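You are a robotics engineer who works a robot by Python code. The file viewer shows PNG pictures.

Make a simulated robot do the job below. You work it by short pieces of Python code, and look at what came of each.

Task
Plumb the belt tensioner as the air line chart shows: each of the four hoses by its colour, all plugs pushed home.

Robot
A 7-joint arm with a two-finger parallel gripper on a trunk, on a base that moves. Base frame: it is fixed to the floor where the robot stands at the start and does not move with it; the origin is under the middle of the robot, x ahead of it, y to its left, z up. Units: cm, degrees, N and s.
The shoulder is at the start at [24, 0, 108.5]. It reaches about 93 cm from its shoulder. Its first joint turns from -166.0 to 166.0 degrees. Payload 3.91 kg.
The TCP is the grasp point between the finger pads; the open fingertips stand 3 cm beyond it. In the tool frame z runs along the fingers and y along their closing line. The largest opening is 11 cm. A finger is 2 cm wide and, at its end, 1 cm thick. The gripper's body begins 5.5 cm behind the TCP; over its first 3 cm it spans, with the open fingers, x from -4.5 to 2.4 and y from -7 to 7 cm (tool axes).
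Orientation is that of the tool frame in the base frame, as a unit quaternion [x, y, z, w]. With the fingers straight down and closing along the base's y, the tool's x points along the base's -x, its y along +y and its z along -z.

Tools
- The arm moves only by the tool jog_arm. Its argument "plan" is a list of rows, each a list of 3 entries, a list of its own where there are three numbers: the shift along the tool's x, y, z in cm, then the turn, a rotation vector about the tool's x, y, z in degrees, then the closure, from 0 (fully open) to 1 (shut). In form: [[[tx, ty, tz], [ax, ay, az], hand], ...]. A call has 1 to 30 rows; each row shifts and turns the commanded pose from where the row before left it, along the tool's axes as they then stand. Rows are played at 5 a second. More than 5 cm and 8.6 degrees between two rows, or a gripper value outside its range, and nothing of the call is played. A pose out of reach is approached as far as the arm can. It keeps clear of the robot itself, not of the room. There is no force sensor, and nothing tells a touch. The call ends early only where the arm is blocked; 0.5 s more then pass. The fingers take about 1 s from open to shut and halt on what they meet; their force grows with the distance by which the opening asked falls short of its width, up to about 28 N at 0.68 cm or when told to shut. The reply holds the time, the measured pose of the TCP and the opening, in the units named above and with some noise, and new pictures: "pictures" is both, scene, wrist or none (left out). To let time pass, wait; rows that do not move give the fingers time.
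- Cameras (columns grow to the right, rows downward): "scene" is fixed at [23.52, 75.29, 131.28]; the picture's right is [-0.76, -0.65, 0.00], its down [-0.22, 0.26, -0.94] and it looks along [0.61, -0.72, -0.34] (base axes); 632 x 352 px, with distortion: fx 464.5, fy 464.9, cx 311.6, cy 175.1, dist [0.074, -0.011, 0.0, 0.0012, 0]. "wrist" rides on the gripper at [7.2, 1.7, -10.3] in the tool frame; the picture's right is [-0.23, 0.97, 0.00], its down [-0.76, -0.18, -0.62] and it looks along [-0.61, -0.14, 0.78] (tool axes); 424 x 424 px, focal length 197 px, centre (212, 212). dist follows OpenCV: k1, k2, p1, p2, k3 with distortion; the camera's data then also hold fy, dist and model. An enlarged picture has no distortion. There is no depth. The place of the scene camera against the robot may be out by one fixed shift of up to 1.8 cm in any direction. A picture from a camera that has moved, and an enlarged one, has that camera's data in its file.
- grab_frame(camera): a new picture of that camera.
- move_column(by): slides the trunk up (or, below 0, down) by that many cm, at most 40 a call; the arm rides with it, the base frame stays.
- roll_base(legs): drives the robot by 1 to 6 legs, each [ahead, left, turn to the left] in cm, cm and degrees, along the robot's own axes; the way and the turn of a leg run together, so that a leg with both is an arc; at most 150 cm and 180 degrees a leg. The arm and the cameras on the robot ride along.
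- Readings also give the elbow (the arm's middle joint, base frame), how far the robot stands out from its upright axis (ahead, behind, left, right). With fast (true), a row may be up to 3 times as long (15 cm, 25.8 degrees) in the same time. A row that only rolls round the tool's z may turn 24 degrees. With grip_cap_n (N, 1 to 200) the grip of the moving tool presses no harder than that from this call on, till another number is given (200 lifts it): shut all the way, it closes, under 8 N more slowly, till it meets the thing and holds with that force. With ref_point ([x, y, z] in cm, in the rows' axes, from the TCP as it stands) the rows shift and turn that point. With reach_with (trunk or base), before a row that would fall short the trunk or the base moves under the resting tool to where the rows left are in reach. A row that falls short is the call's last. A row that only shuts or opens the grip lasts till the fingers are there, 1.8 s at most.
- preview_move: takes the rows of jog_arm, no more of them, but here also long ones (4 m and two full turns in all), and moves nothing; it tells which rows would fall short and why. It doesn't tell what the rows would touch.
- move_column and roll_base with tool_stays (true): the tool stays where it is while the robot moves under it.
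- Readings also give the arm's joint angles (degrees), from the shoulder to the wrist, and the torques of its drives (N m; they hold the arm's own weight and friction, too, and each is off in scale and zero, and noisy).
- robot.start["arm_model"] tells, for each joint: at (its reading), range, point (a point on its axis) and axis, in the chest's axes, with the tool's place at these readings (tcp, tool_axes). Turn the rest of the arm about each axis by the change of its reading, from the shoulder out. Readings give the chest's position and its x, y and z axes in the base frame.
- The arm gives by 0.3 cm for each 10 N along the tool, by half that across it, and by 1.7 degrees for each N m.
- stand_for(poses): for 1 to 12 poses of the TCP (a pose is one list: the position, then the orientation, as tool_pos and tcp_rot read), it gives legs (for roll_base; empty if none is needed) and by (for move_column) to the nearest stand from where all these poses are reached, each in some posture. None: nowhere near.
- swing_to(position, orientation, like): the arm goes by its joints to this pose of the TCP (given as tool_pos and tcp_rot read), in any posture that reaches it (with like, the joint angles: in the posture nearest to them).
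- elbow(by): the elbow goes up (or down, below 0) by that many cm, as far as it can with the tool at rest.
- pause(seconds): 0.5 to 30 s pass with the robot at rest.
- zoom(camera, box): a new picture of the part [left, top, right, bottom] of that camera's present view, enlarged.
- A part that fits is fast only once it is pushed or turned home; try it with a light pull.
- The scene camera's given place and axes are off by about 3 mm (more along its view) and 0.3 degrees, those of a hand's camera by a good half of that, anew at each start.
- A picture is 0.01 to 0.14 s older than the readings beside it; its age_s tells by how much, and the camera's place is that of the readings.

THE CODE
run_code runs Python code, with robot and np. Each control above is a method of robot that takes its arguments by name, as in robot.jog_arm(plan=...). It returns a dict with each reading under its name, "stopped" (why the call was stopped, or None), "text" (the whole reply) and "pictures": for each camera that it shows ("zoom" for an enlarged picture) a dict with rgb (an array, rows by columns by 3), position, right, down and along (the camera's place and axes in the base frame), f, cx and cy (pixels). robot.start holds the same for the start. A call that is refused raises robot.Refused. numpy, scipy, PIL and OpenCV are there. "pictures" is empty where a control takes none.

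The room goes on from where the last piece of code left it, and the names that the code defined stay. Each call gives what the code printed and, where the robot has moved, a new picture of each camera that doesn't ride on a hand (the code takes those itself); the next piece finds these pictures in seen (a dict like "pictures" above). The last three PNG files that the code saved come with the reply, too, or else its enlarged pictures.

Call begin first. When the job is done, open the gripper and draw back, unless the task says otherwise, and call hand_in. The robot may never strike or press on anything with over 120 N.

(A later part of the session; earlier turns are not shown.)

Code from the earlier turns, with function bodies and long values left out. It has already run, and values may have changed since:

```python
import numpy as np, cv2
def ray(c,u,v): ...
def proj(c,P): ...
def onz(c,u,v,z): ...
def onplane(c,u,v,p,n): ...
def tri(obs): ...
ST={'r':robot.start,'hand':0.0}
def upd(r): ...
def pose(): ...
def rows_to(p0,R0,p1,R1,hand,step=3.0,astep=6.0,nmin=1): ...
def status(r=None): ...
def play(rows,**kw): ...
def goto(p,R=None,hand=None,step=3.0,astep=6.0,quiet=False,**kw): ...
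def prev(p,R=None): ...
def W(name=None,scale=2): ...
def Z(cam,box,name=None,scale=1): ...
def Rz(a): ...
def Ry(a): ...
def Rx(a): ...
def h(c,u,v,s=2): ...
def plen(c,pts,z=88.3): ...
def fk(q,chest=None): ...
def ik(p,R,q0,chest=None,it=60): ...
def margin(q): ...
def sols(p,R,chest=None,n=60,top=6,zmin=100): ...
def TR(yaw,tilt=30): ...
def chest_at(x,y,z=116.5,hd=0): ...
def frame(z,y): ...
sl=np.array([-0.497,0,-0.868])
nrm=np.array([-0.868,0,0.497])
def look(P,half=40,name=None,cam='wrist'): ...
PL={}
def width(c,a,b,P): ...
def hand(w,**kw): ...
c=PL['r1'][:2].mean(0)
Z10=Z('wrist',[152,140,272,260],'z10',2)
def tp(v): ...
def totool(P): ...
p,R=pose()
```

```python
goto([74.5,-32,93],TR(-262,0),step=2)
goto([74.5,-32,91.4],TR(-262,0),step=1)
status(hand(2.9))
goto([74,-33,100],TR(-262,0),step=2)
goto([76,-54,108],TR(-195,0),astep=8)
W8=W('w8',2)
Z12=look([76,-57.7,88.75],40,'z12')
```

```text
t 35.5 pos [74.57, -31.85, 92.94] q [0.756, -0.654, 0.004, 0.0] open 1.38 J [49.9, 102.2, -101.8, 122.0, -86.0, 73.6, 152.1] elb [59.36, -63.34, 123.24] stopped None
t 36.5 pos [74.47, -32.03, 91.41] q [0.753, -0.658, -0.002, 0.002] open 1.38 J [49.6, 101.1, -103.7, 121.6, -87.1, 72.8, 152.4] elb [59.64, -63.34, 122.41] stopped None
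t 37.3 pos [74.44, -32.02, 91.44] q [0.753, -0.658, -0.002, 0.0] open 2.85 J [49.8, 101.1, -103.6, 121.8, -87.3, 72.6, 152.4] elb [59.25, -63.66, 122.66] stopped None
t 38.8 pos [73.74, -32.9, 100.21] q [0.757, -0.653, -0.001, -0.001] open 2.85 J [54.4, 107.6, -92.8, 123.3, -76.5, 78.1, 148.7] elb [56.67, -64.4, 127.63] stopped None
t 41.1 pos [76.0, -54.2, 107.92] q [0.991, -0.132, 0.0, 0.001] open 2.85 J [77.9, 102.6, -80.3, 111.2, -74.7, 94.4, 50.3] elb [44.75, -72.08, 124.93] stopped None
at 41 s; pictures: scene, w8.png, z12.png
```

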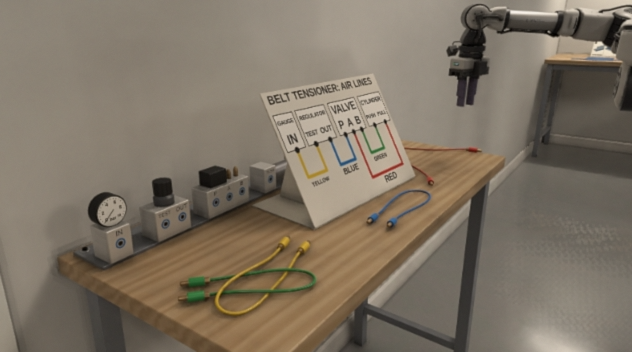

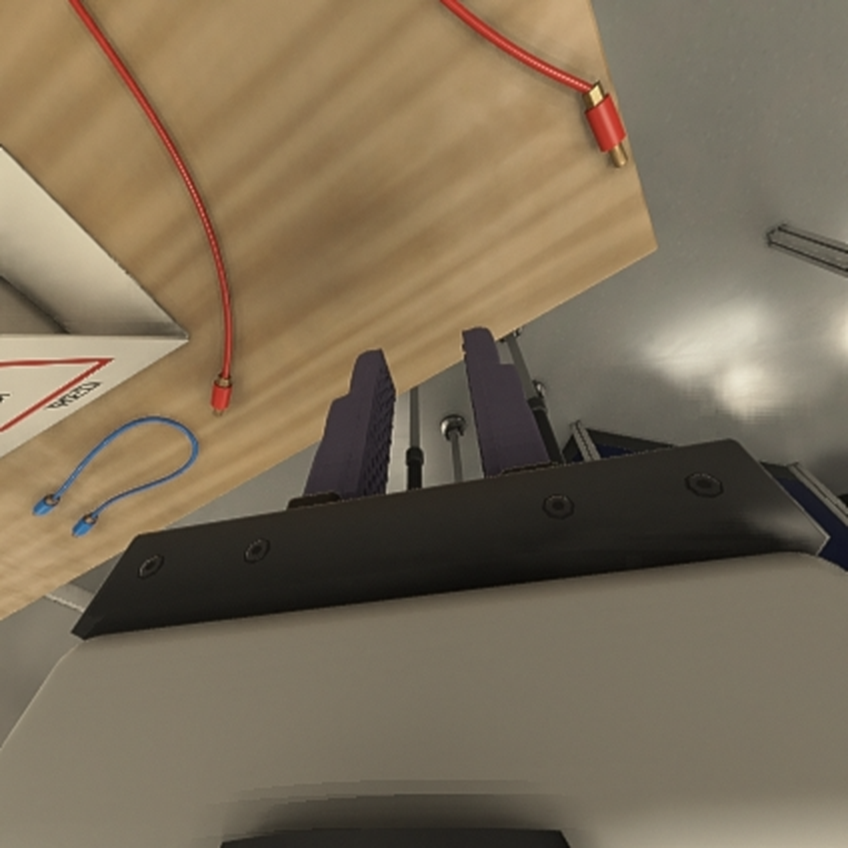

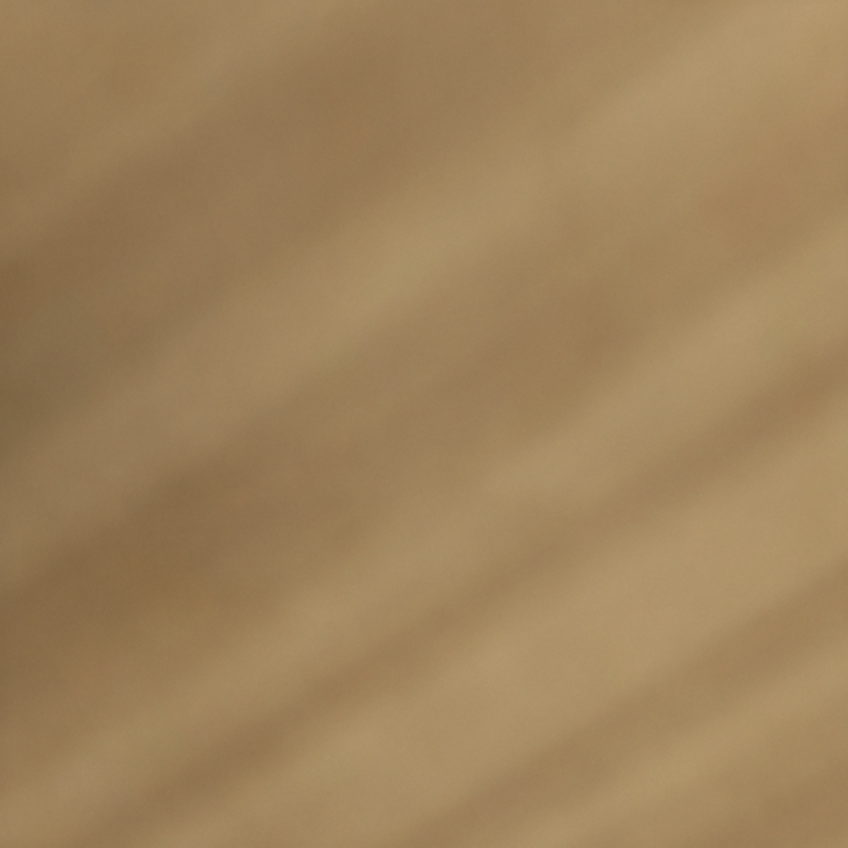

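```python
for uv in [(598,104),(612,145),(619,162),(656,247),(589,0)]: print(onz(*h(W8,*uv),88.75 if uv[0] not in(656,589) else 88.0))
Z12=Z('wrist',[262,22,342,102],'z12',2)
print(proj(Z12,onz(*h(W8,598,104),88.75))*2,proj(Z12,onz(*h(W8,612,145),88.75))*2)
```

```text
[ 78.08 -66.76  88.75]
[ 75.71 -67.06  88.75]
[ 74.61 -67.25  88.75]
[ 67.87 -68.79  88.  ]
[ 82.51 -67.57  88.  ]
[389.14 315.51] [463.34 532.77]
at 41 s; pictures: z12.png
```

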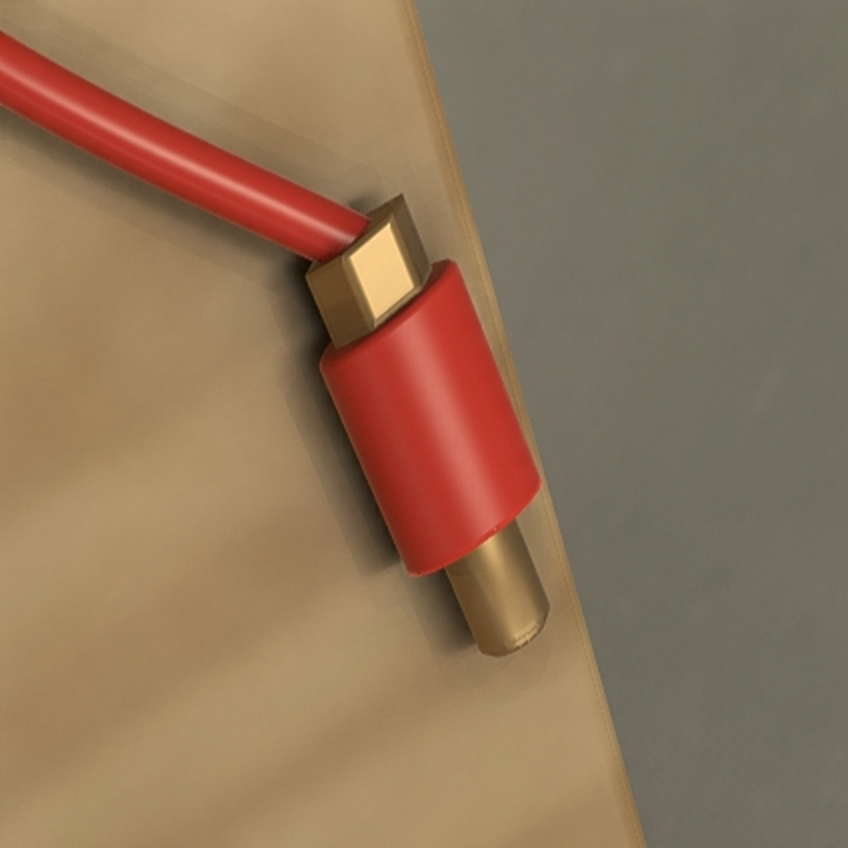

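```python
CAMFIX=np.array([0.15,-0.2,0.0])
def fixcam(c):
    c=dict(c); p,R=pose(); c['position']=np.array(c['position'])+R.apply(CAMFIX); return c
def plug_from(c,rear,front,z=88.75):
    a=onz(*h(c,*rear),z);b=onz(*h(c,*front),z);d=b-a
    yaw=np.degrees(np.arctan2(d[1],d[0]));print('rear',a,'front',b,'len %.2f yaw %.1f'%(np.linalg.norm(d),yaw))
    return (a+b)/2,yaw
c,yaw=plug_from(fixcam(Z12),(388,311),(476,529))
ST['hand']=1-4/11
goto([c[0]+0.2,c[1],95],TR(yaw,0),step=4,astep=8)
Z13=fixcam(look(c,45,'z13'))
print(proj(Z13,c)*2)
```

```text
rear [ 78.33 -66.6   88.75] front [ 75.88 -67.03  88.75] len 2.49 yaw -170.0
t 42.6 pos [77.35, -66.69, 94.79] q [0.996, 0.086, 0.001, 0.001] open 3.96 J [82.9, 91.5, -92.7, 99.8, -89.0, 87.1, 7.0] elb [42.09, -73.68, 117.09] stopped None
[445.56 433.81]
at 43 s; pictures: scene, z13.png
```

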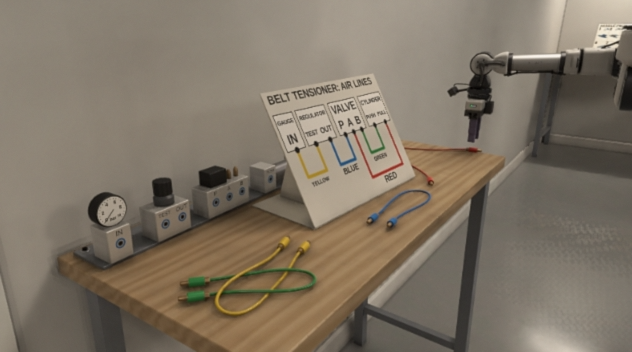

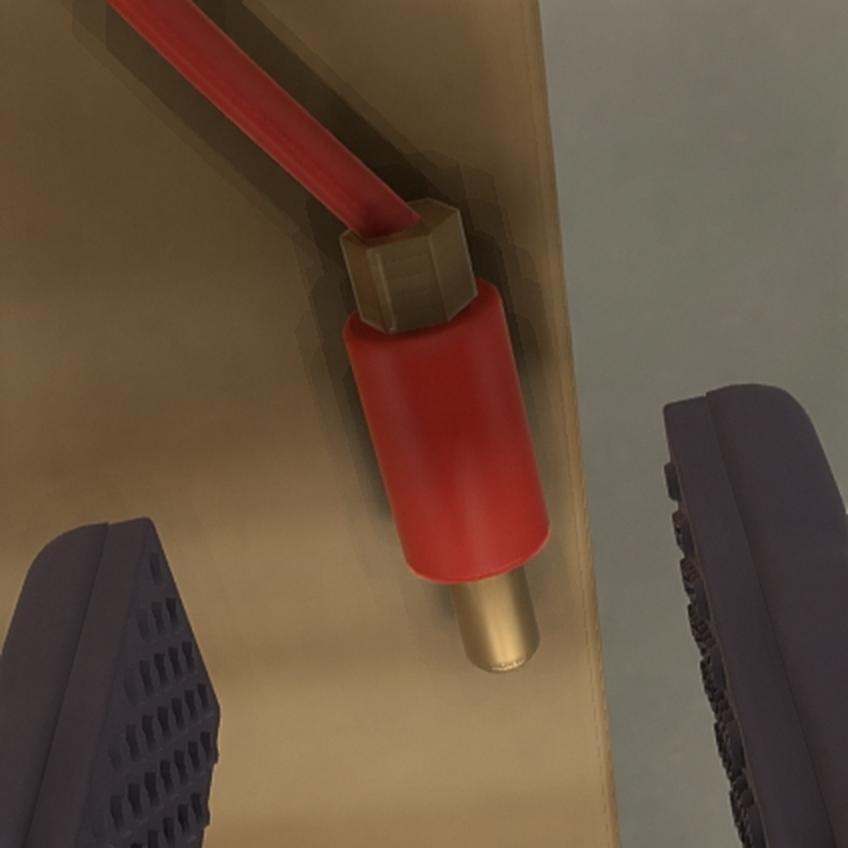

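```python
c,yaw=plug_from(Z13,(421,315),(477,547))
goto([c[0]+0.1,c[1],91.35],TR(yaw,0),step=1.5)
status(hand(0))
goto([c[0],c[1]+1,94],TR(yaw,0),step=1.5)
Z14=Z('wrist',[162,120,262,220],'z14',2)
goto([74,-62,106],TR(-185,0),step=2)
look([82,-50,97],90,'s1',cam='scene');W('w');
```

```text
rear [ 78.3  -66.64  88.75] front [ 75.88 -67.07  88.75] len 2.46 yaw -170.0
t 43.7 pos [77.15, -66.97, 91.34] q [0.996, 0.086, 0.001, 0.001] open 3.96 J [83.1, 89.2, -95.7, 99.6, -91.9, 84.5, 6.8] elb [41.86, -74.01, 115.7] stopped None
t 44.6 pos [77.16, -66.97, 91.33] q [0.996, 0.086, 0.001, 0.001] open 1.35 J [83.1, 89.2, -95.7, 99.6, -91.9, 84.5, 6.8] elb [41.86, -74.01, 115.7] stopped None
t 45.5 pos [77.24, -65.8, 94.22] q [0.996, 0.09, -0.003, -0.002] open 1.35 J [82.6, 91.3, -93.4, 100.9, -89.0, 86.7, 7.9] elb [42.13, -73.72, 117.03] stopped None
t 47.3 pos [73.83, -62.0, 105.97] q [0.999, -0.044, 0.002, 0.001] open 1.35 J [86.4, 98.8, -81.9, 109.8, -79.2, 94.4, 29.6] elb [39.89, -73.49, 123.17] stopped None
at 47 s; pictures: scene, z14.png, s1.png, w.png
```

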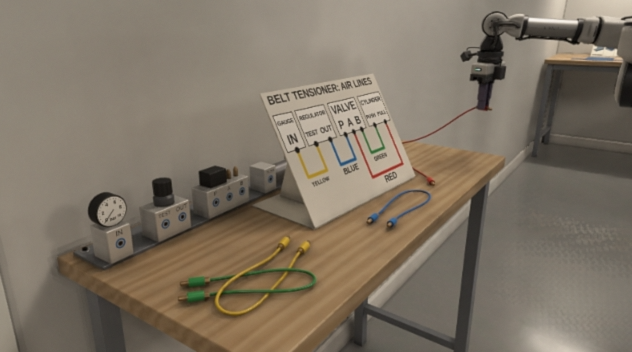

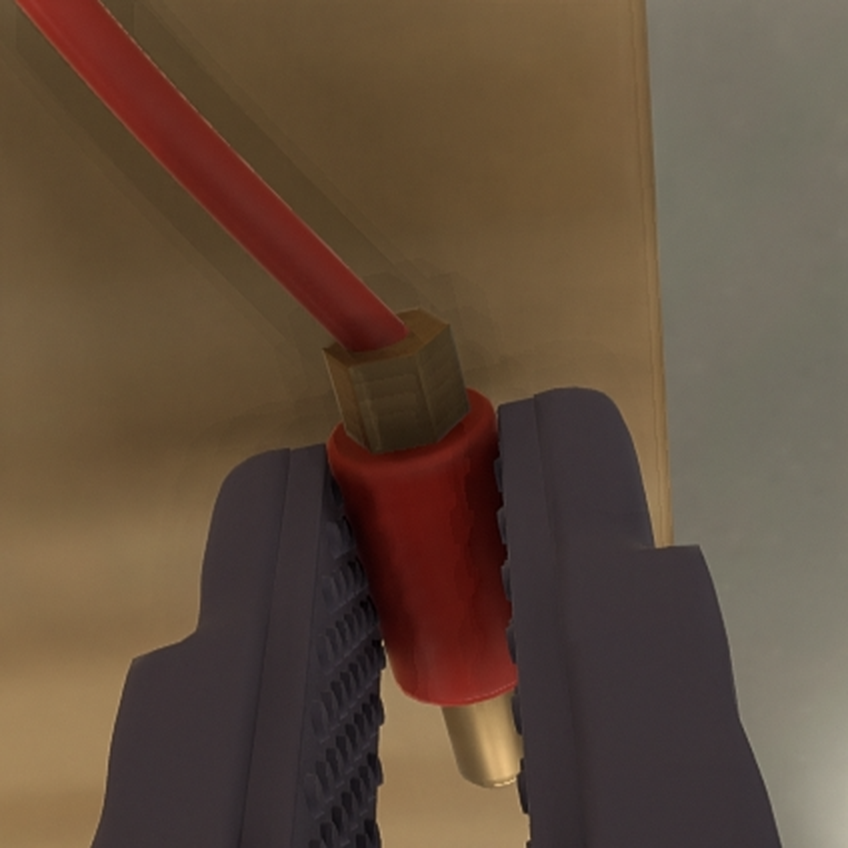

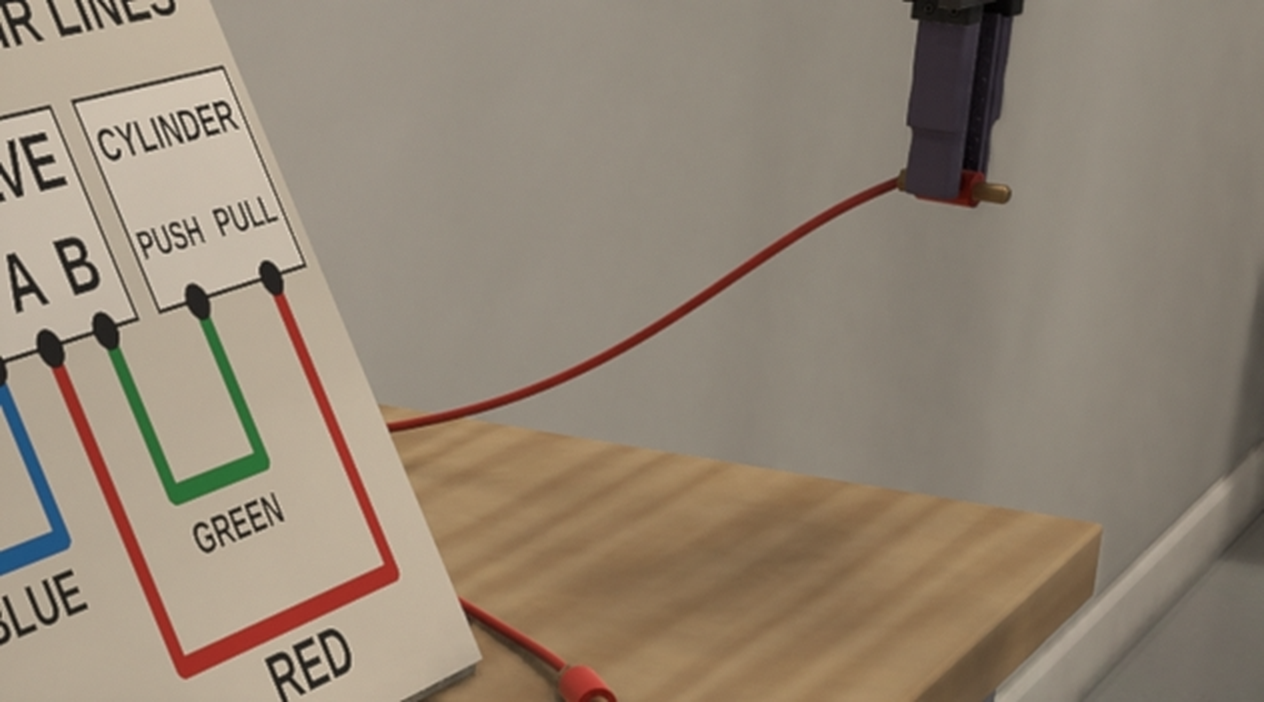

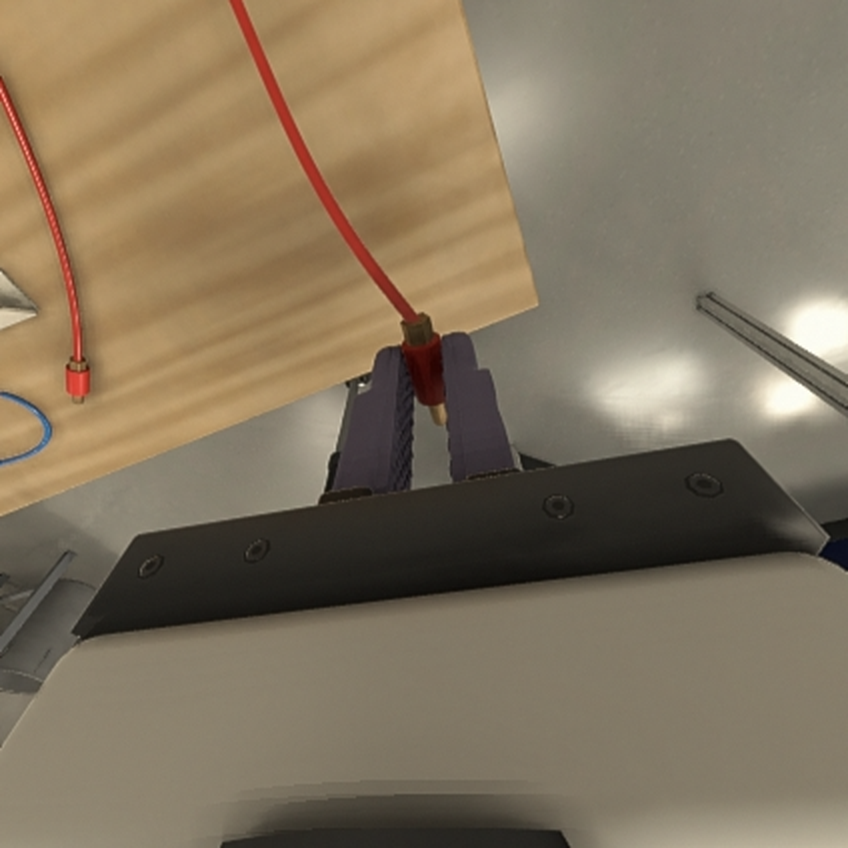

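```python
goto([72,-67,118],TR(-225,0),step=2)
look([80,-50,102],120,'s1',cam='scene');W('w');
```

```text
t 49.9 pos [72.07, -66.96, 118.07] q [0.924, -0.382, 0.0, -0.001] open 1.35 J [90.3, 110.3, -74.7, 98.7, -67.1, 101.2, 58.3] elb [37.17, -71.96, 130.21] stopped None
at 50 s; pictures: scene, s1.png, w.png
```

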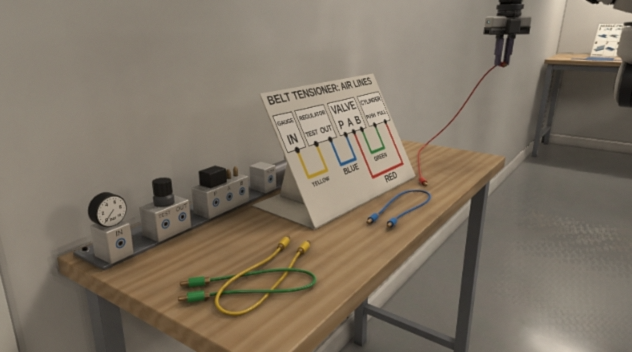

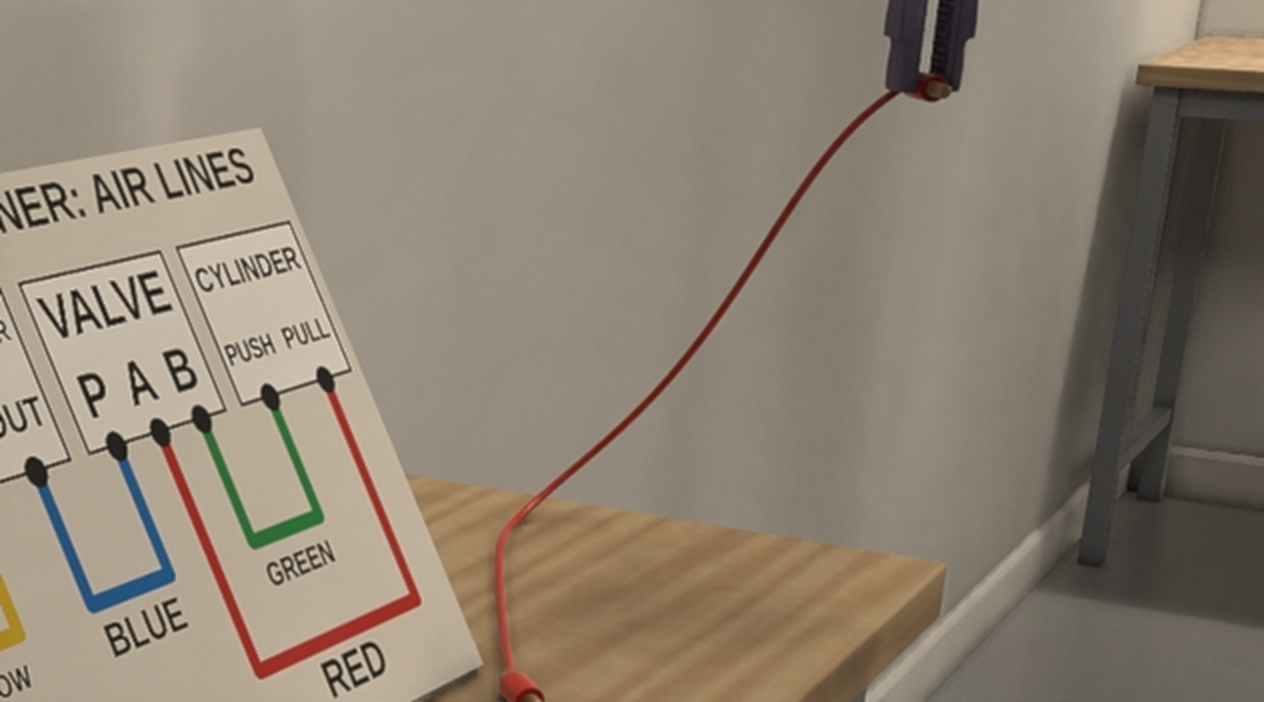

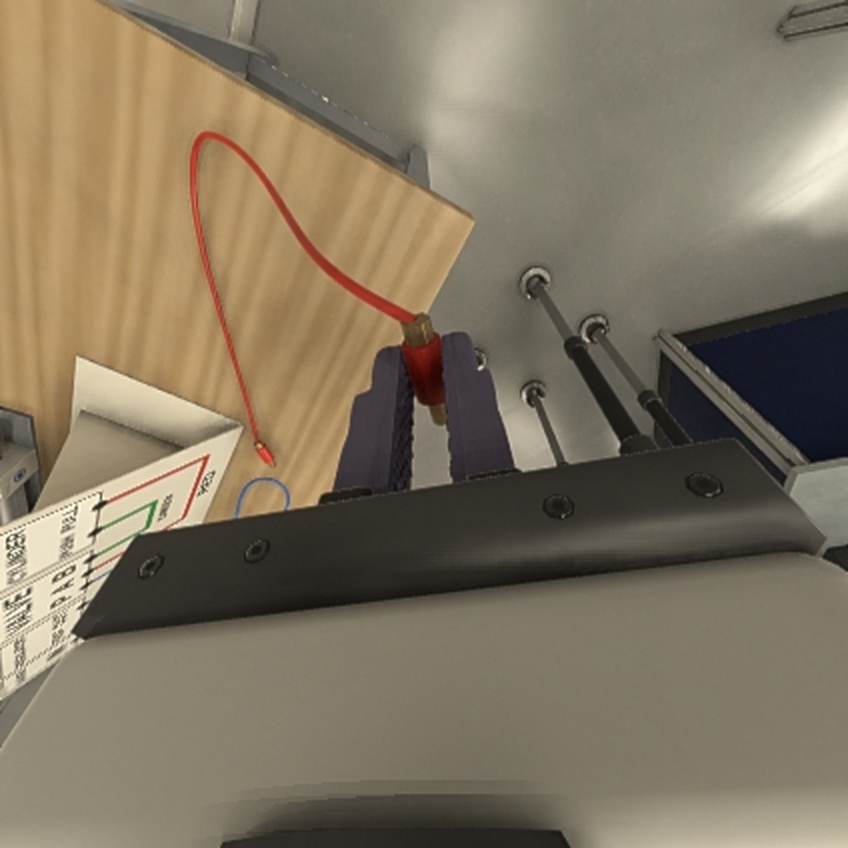

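```python
goto([63,-60,120],TR(-262,0),step=2)
W('w0')
goto([64,-45,110],TR(-266,0),step=2)
look([80,-50,98],120,'s1',cam='scene');W9=W('w');
```

```text
t 51.7 pos [63.11, -59.74, 119.92] q [0.752, -0.659, -0.001, -0.001] open 1.35 J [102.3, 110.8, -63.0, 118.1, -58.3, 102.0, 106.8] elb [29.86, -71.54, 131.6] stopped None
t 54.1 pos [63.78, -45.23, 110.04] q [0.734, -0.679, 0.001, 0.002] open 1.35 J [87.2, 111.0, -71.6, 136.2, -62.6, 87.2, 137.3] elb [38.87, -71.57, 130.99] stopped None
at 54 s; pictures: scene, w0.png, s1.png, w.png
```

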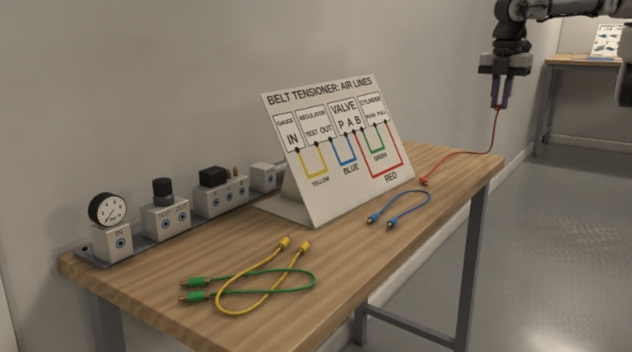

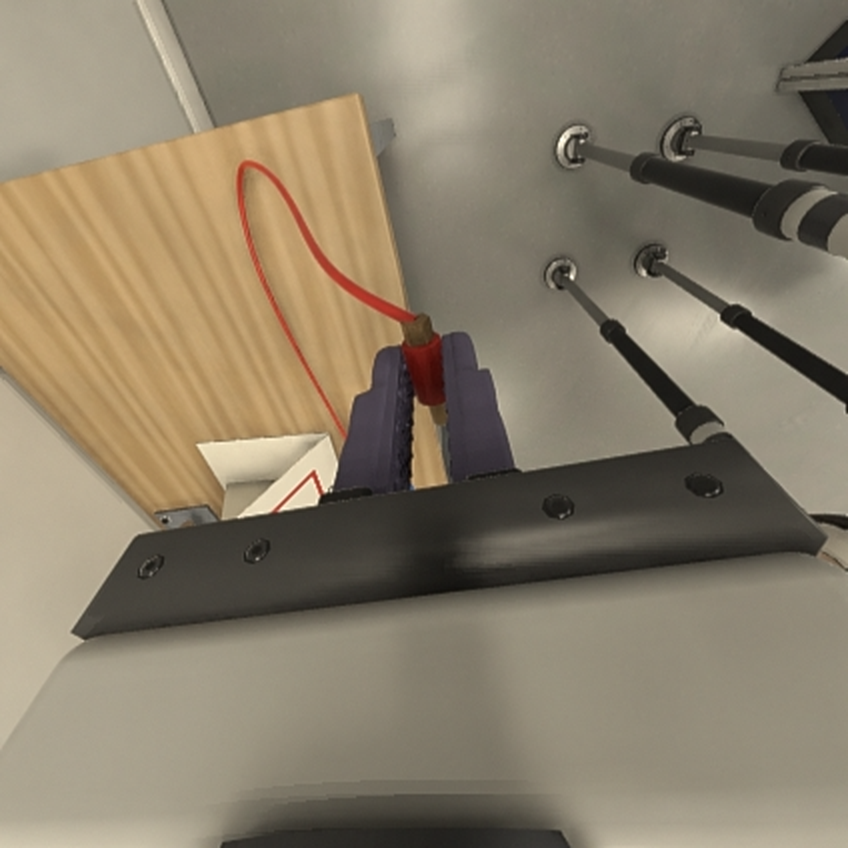

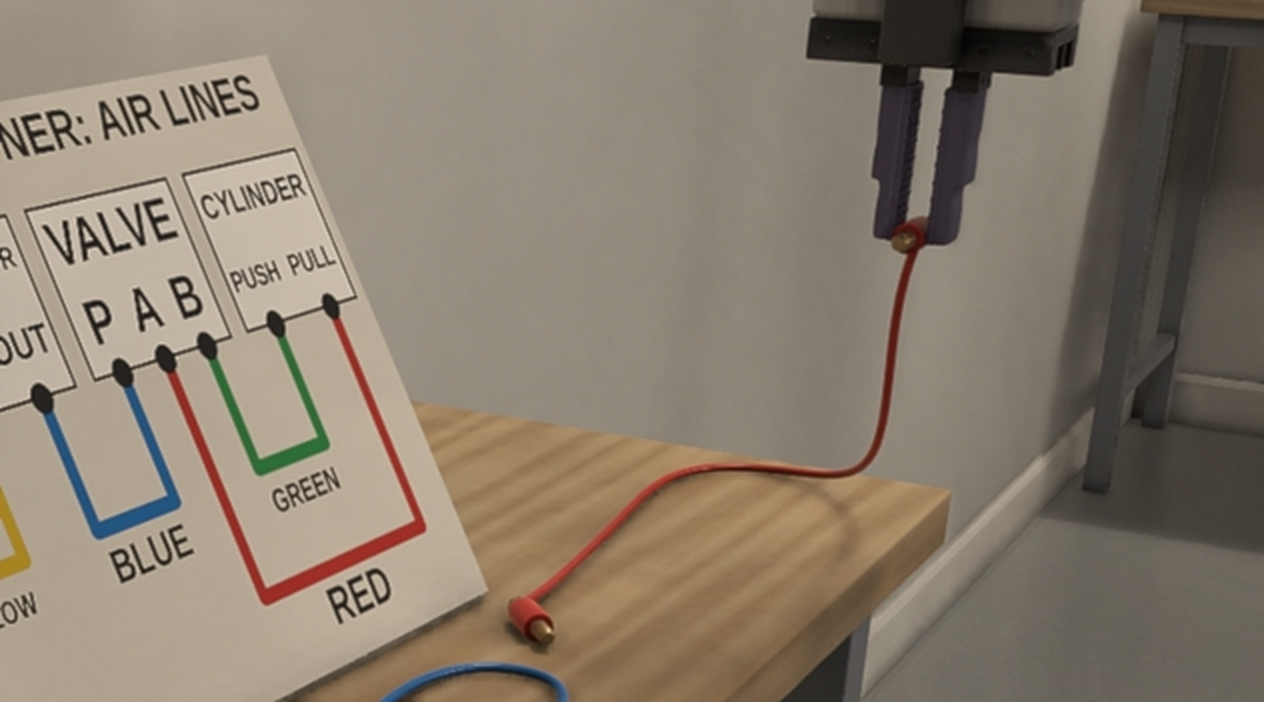

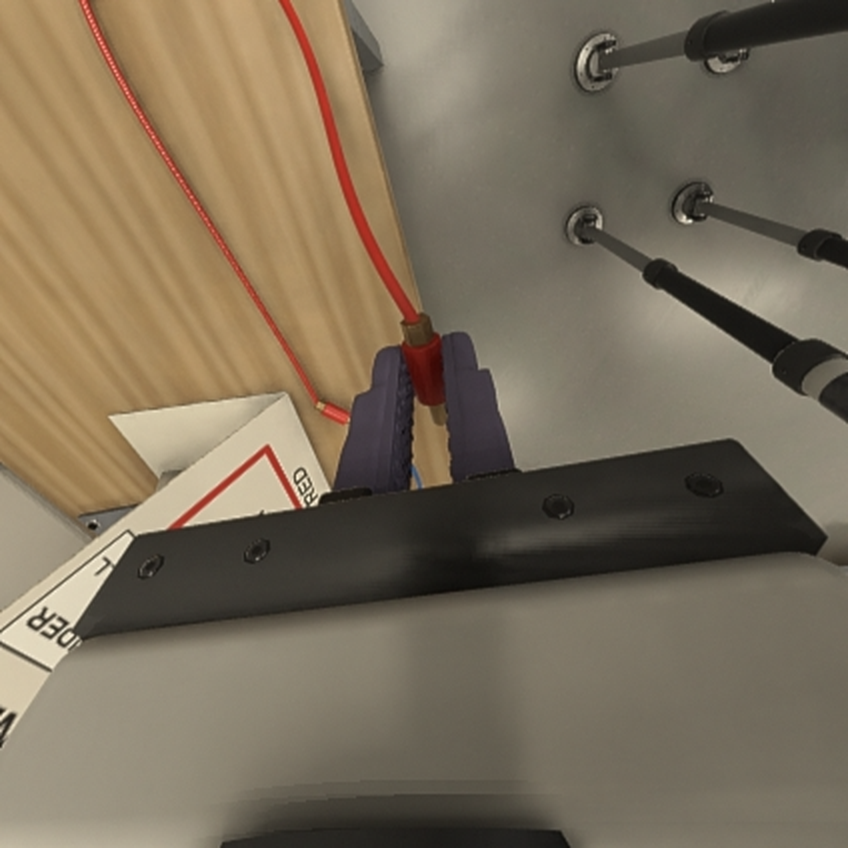

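```python
goto([69,-39,98],TR(-266,0),step=2)
goto([71.5,-37.5,93],TR(-266,0),step=1.5)
look([76,-45,90],60,'s0',cam='scene')
goto([71.5,-37.5,91.5],TR(-266,0),step=1)
status(hand(3.2))
upd(robot.pause(seconds=1.5))
look([76,-45,90],60,'s1',cam='scene');W9=W('w');
```

```text
t 56.3 pos [69.22, -39.1, 97.88] q [0.731, -0.683, 0.001, -0.001] open 1.35 J [67.3, 106.6, -94.7, 133.1, -81.0, 75.3, 150.1] elb [50.67, -68.98, 126.84] stopped None
t 57.4 pos [71.37, -37.5, 93.13] q [0.731, -0.683, 0.0, 0.001] open 1.35 J [60.8, 102.3, -101.8, 128.7, -87.5, 73.2, 152.4] elb [54.42, -67.58, 124.04] stopped None
t 58.5 pos [71.38, -37.4, 91.49] q [0.731, -0.683, 0.0, 0.001] open 1.35 J [60.2, 101.2, -104.0, 128.3, -89.7, 72.1, 152.8] elb [54.28, -67.63, 123.05] stopped None
t 59.3 pos [71.41, -37.41, 91.49] q [0.731, -0.683, 0.0, 0.001] open 3.15 J [60.2, 101.2, -104.0, 128.3, -89.7, 72.1, 152.8] elb [54.28, -67.63, 123.05] stopped None
at 61 s; pictures: scene, s0.png, s1.png, w.png
```

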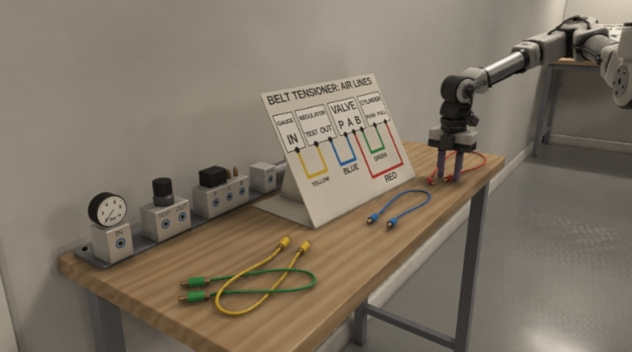

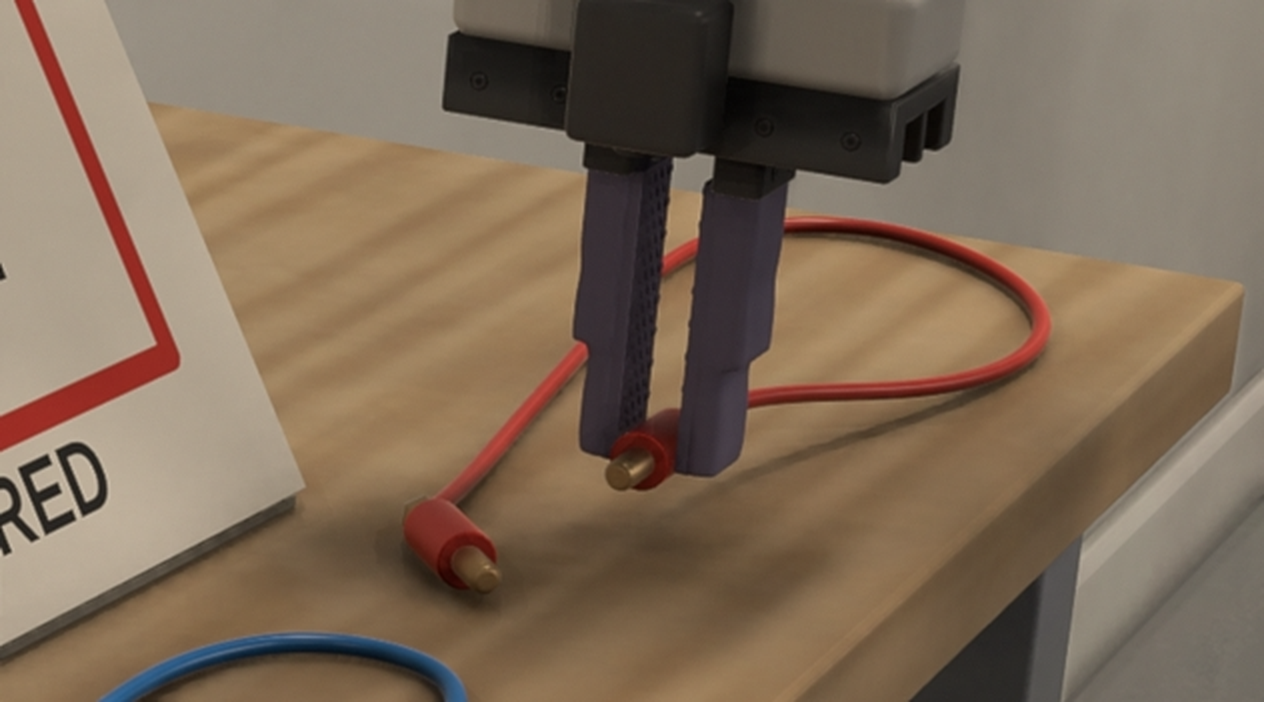

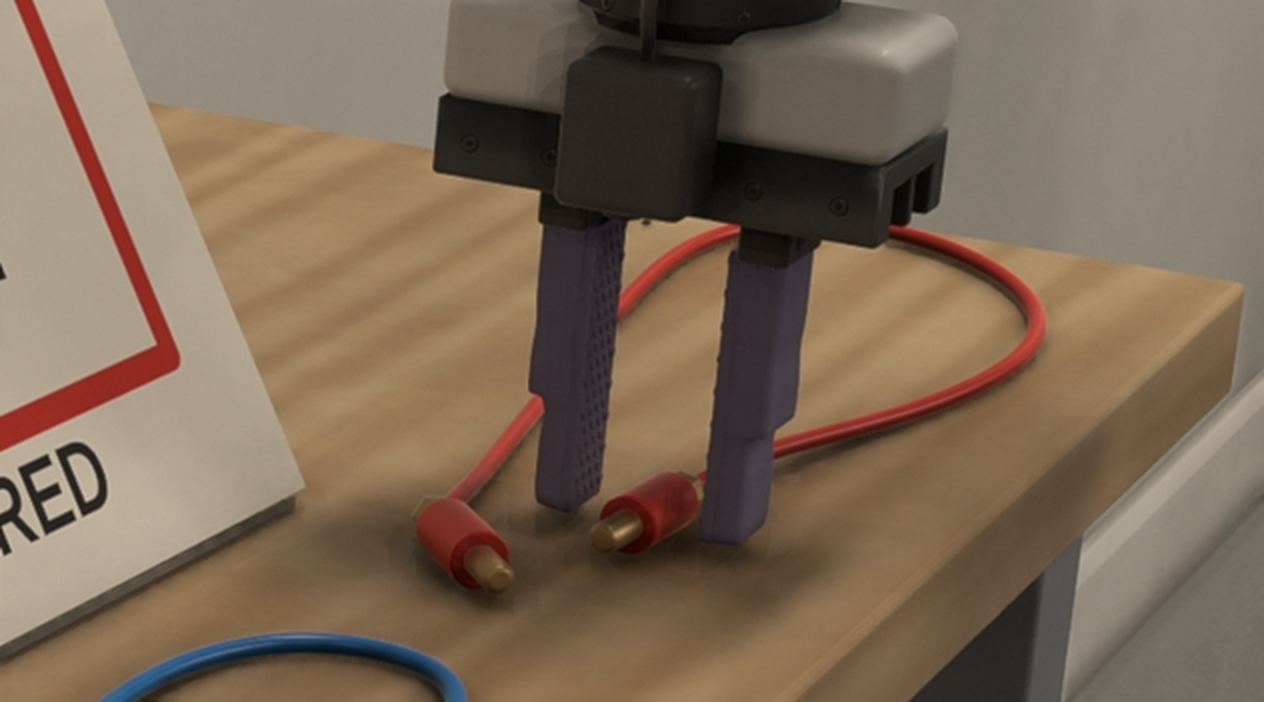

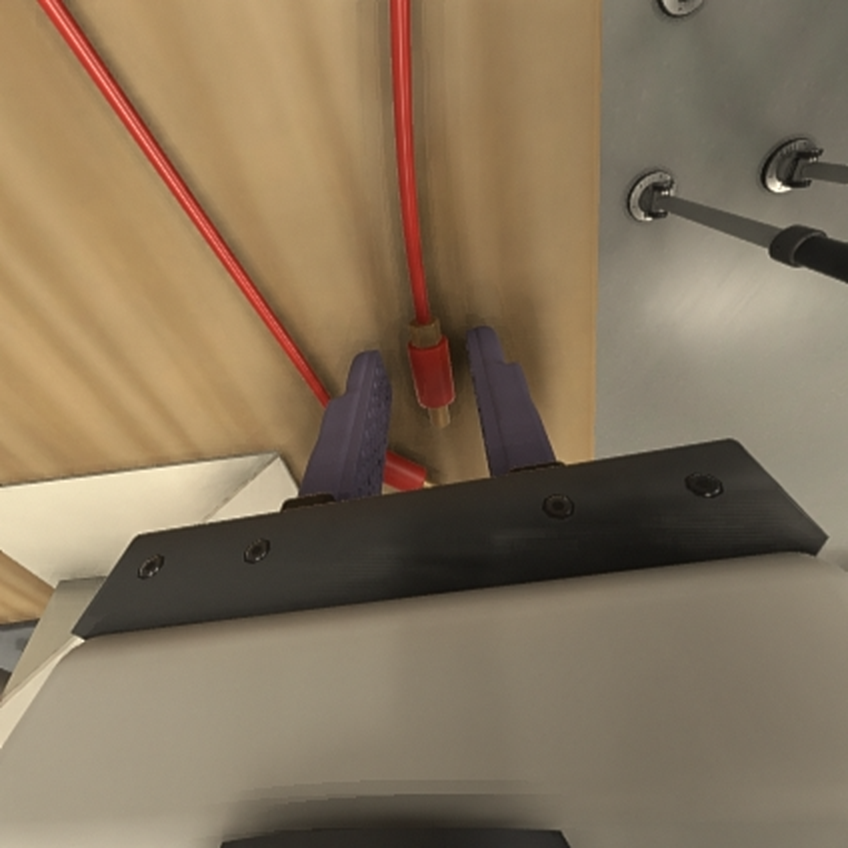

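```python
upd(robot.pause(seconds=4))
Wb=W()
d=np.abs(Wb['rgb'].astype(int)-W9['rgb'].astype(int)).sum(2); print('changed px',(d>90).sum())
if (d>90).sum()<60:
    goto([71.4,-37.4,97],TR(-266,0),step=1.5)
    goto([72,-58,112],TR(-266,0))
W10=fixcam(W('w'))
look([76,-45,90],60,'s1',cam='scene');
```

```text
changed px 0
t 66.3 pos [71.59, -37.47, 96.87] q [0.731, -0.683, 0.0, 0.001] open 3.15 J [62.2, 105.3, -96.5, 128.7, -81.9, 75.5, 150.7] elb [53.46, -67.56, 125.88] stopped None
t 68.6 pos [71.86, -58.09, 112.03] q [0.734, -0.679, -0.002, -0.002] open 3.15 J [88.2, 110.4, -78.7, 113.4, -66.7, 91.5, 113.3] elb [38.46, -71.89, 129.98] stopped None
at 69 s; pictures: scene, w.png, s1.png
```

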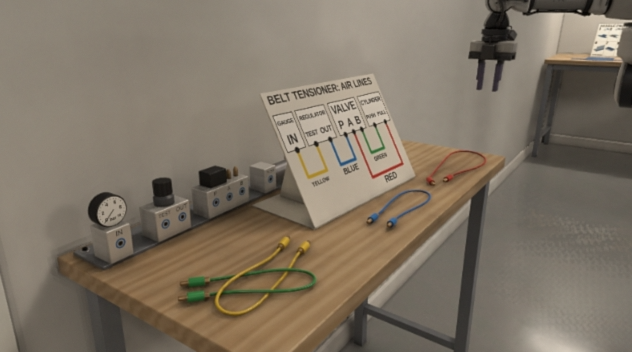

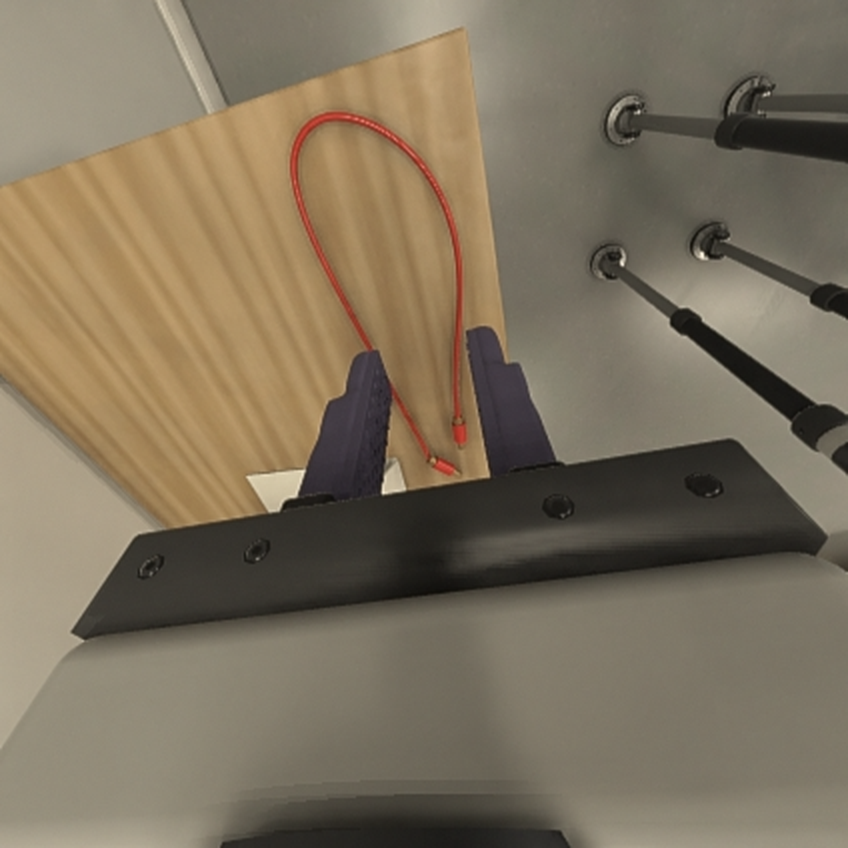

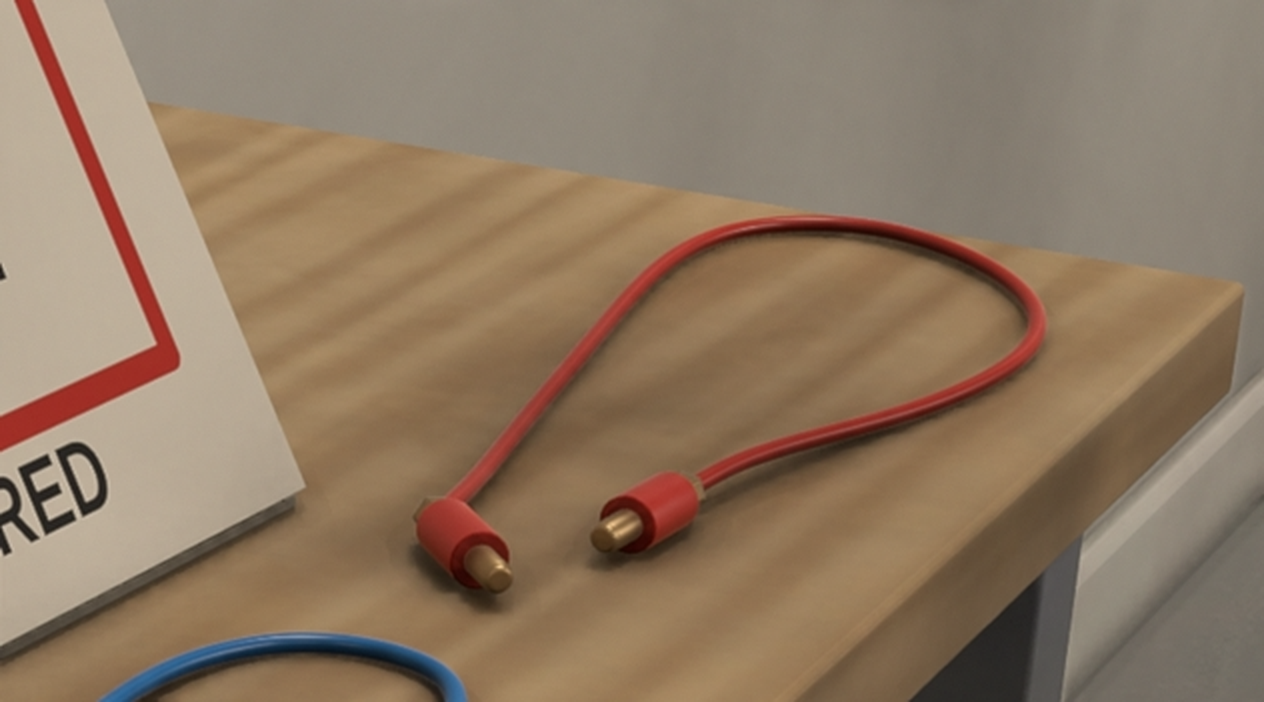

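```python
for uv in [(428,455),(395,395),(350,315),(310,230),(294,170),(305,130),(335,117),(400,143),(450,215),(458,300),(458,418)]: print(onz(*h(W10,*uv),88.25))
def chartgrip(s,lean,cam,dy=0,dx=0,yaw=0):
    # s: distance up the slope from the bottom edge; lean: fingers' dip from -y toward down-slope
    p=np.array([79.25,8.0,88.3])-sl*s - nrm*0.15+np.array([dx,dy-0.5,0])
    z=np.cos(np.radians(lean))*np.array([0,-1,0])+np.sin(np.radians(lean))*sl
    return p,Rz(yaw)*frame(z,cam*nrm)
for base in [(12,0),(12,20),(18,-5)]:
  ch=chest_at(*base); print('BASE',base)
  for cam in (1,-1):
    for dy in (0,-35):
      p,R=chartgrip(16,35,cam,dy); print(p,'toolx',R.as_matrix()[:,0]); s=sols(p,R,ch,n=30,top=3)
```

```text
[ 75.36 -34.1   88.25]
[ 77.5  -43.05  88.25]
[ 79.79 -52.23  88.25]
[ 81.02 -59.54  88.25]
[ 80.85 -63.57  88.25]
[ 79.27 -65.68  88.25]
[ 77.02 -66.05  88.25]
[ 72.93 -63.97  88.25]
[ 69.97 -58.93  88.25]
[ 70.03 -52.13  88.25]
[ 71.33 -39.05  88.25]
BASE (12, 0)
[ 87.33   7.5  102.11] toolx [ 0.41 -0.57  0.71]
  m26 [-57.  98. 108.  72.  18.  89.  71.] elbow [ 58.  28. 120.]
  m22 [-59.  87.  93.  72.  32.  93.  61.] elbow [ 57.  29. 115.]
  m18 [-59.  81.  84.  72.  41.  97.  56.] elbow [ 57.  29. 111.]
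[ 87.33 -27.5  102.11] toolx [ 0.41 -0.57  0.71]
  m45 [-30.  73.  77.  84.  56.  70.  29.] elbow [ 68.  14. 107.]
  m44 [-30.  72.  75.  84.  58.  71.  28.] elbow [ 68.  14. 106.]
  m39 [-31.  85.  91.  84.  38.  61.  38.] elbow [ 68.  16. 114.]
[ 87.33   7.5  102.11] toolx [-0.41  0.57 -0.71]
  m26 [ -58.   97.  106.   72.   19.   89. -110.] elbow [ 58.  28. 120.]
  m19 [ -59.   83.   86.   72. -142.  -96.   57.] elbow [ 57.  29. 112.]
  m14 [ -58.   76.   77.   72. -133. -101.   52.] elbow [ 57.  28. 108.]
[ 87.33 -27.5  102.11] toolx [-0.41  0.57 -0.71]
  m42 [ -29.   69.   72.   84. -119.  -73.   27.] elbow [ 67.  14. 105.]
  m34 [ -25.   62.   61.   84. -109.  -81.   23.] elbow [ 67.  11. 101.]
  m25 [ -29.   99.  106.   84.   15.   55. -127.] elbow [ 69.  15. 121.]
BASE (12, 20)
[ 87.33   7.5  102.11] toolx [ 0.41 -0.57  0.71]
  m40 [-47.  81.  87.  86.  41.  75.  43.] elbow [ 63.  44. 111.]
  m37 [-47.  87.  93.  86.  33.  72.  48.] elbow [ 63.  44. 114.]
  m34 [-46.  72.  77.  86.  52.  81.  37.] elbow [ 62.  42. 106.]
[ 87.33 -27.5  102.11] toolx [ 0.41 -0.57  0.71]
  m50 [-1. 73. 69. 63. 65. 65. 25.] elbow [ 71.  17. 107.]
  m44 [-3. 80. 81. 63. 51. 58. 29.] elbow [ 72.  18. 111.]
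  m42 [-3. 82. 85. 63. 47. 57. 31.] elbow [ 72.  19. 112.]
[ 87.33   7.5  102.11] toolx [-0.41  0.57 -0.71]
  m28 [ -44.   66.   69.   86. -121.  -87.   33.] elbow [ 62.  41. 103.]
  m26 [ -47.   80.   85.   86. -138.  -76.   42.] elbow [ 63.  44. 111.]
  m26 [ -46.   98.  105.   86.   17.   67. -121.] elbow [ 63.  43. 121.]
[ 87.33 -27.5  102.11] toolx [-0.41  0.57 -0.71]
  m49 [  -1.   73.   69.   63. -115.  -64.   25.] elbow [ 71.  17. 107.]
  m45 [   2.   68.   58.   63. -104.  -70.   23.] elbow [ 70.  16. 105.]
  m40 [  5.  64.  49.  63. -96. -75.  22.] elbow [ 69.  15. 103.]
BASE (18, -5)
[ 87.33   7.5  102.11] toolx [ 0.41 -0.57  0.71]
  m25 [-69.  98. 106.  82.  21.  90.  72.] elbow [ 58.  27. 121.]
  m19 [-71.  86.  92.  82.  34.  96.  61.] elbow [ 57.  28. 114.]
  m14 [-70.  78.  83.  82.  42. 101.  55.] elbow [ 57.  27. 110.]
[ 87.33 -27.5  102.11] toolx [ 0.41 -0.57  0.71]
  m47 [-43.  71.  80. 100.  57.  68.  25.] elbow [ 69.  16. 105.]
  m42 [-42.  66.  75. 100.  62.  73.  22.] elbow [ 69.  14. 103.]
  m40 [-44.  84.  91. 100.  42.  59.  34.] elbow [ 70.  17. 112.]
[ 87.33   7.5  102.11] toolx [-0.41  0.57 -0.71]
  m24 [ -68.  100.  108.   82.   18.   90. -106.] elbow [ 58.  27. 122.]
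  m16 [ -71.   81.   85.   82. -140.  -99.   57.] elbow [ 57.  27. 111.]
  m13 [ -70.   77.   81.   82. -137. -102.   54.] elbow [ 57.  27. 109.]
[ 87.33 -27.5  102.11] toolx [-0.41  0.57 -0.71]
  m44 [ -42.   68.   77.  100. -120.  -71.   23.] elbow [ 69.  15. 104.]
  m22 [ -41.  102.  106.  100.   15.   50. -126.] elbow [ 71.  16. 123.]
  m2 [ -42.  100.  105.  100. -162.  -50.   51.] elbow [ 71.  16. 122.]
at 69 s; pictures: none, as the robot has not moved
```

```python
goto([66,-50,120],TR(-200,0),astep=8)
r=upd(robot.roll_base(legs=[[-10,0,0],[0,45,0]])); status(r); print(r['robot x, y, heading'])
p,Rg=chartgrip(13,25,1)
s=sols([62,15,118],Rg,n=40,top=5)
ch=chest_at(12,15)
for dy in (8,0,-20,-35):
    p,R=chartgrip(13,25,1,dy); print(p); sols(p,R,ch,n=30,top=3)
```

```text
t 70.9 pos [66.21, -50.05, 120.06] q [0.985, -0.173, 0.003, 0.0] open 3.15 J [85.4, 106.9, -59.3, 121.4, -58.9, 105.2, 64.9] elb [39.78, -72.22, 129.04] stopped None
t 75.7 pos [56.18, -3.96, 119.99] q [0.985, -0.173, 0.003, -0.001] open 3.15 J [85.4, 106.9, -59.3, 121.4, -58.8, 105.2, 65.0] elb [29.75, -26.41, 129.12] stopped None
[0.18, 7.04, 0.5]
  m28 [-83.  96.  82. 103.  15.  86.  49.] elbow [ 32.  43. 121.]
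  m25 [-81.  84.  72. 103.  25.  90.  38.] elbow [ 33.  42. 114.]
  m22 [-78.  78.  67. 103.  30.  93.  32.] elbow [ 34.  42. 111.]
  m17 [-74.  70.  59. 103.  36.  98.  25.] elbow [ 36.  40. 106.]
  m15 [-84. 109.  93. 103.   3.  84.  63.] elbow [ 31.  41. 129.]
[85.84 15.5  99.51]
  m35 [-62.  79.  92.  84.  32.  80.  57.] elbow [ 56.  45. 109.]
  m32 [-62.  73.  86.  84.  39.  83.  52.] elbow [ 55.  44. 106.]
  m29 [-59.  95. 110.  84.  10.  74.  73.] elbow [ 57.  44. 119.]
[85.84  7.5  99.51]
  m44 [-57.  78.  92.  90.  34.  71.  52.] elbow [ 58.  43. 109.]
  m41 [-57.  74.  87.  90.  40.  74.  48.] elbow [ 58.  42. 107.]
  m35 [-56.  65.  78.  90.  50.  80.  42.] elbow [ 57.  40. 102.]
[ 85.84 -12.5   99.51]
  m54 [-36.  65.  79.  91.  57.  61.  32.] elbow [ 65.  31. 102.]
  m51 [-35.  61.  75.  91.  62.  64.  29.] elbow [ 64.  30. 100.]
  m49 [-37.  75.  89.  91.  43.  53.  39.] elbow [ 66.  33. 107.]
[ 85.84 -27.5   99.51]
  m58 [-13.  62.  68.  79.  70.  57.  24.] elbow [ 68.  19. 101.]
  m53 [-16.  71.  81.  79.  54.  49.  30.] elbow [ 70.  21. 105.]
  m50 [-16.  74.  85.  79.  49.  46.  33.] elbow [ 70.  21. 107.]
at 76 s; pictures: scene
```

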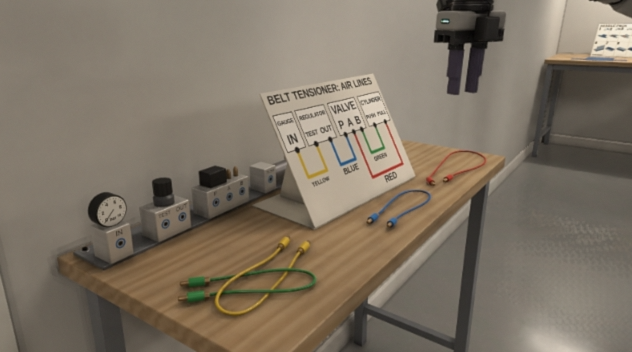

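```python
try:
    r=upd(robot.swing_to(position=[62,15,118],orientation=Rg.as_quat().tolist(),like=[-83,96,82,103,15,86,49])); print(r['text'])
except robot.Refused as e: print('refused',e)
```

```text
refused it found no way there; nothing moved
at 76 s; pictures: scene
```

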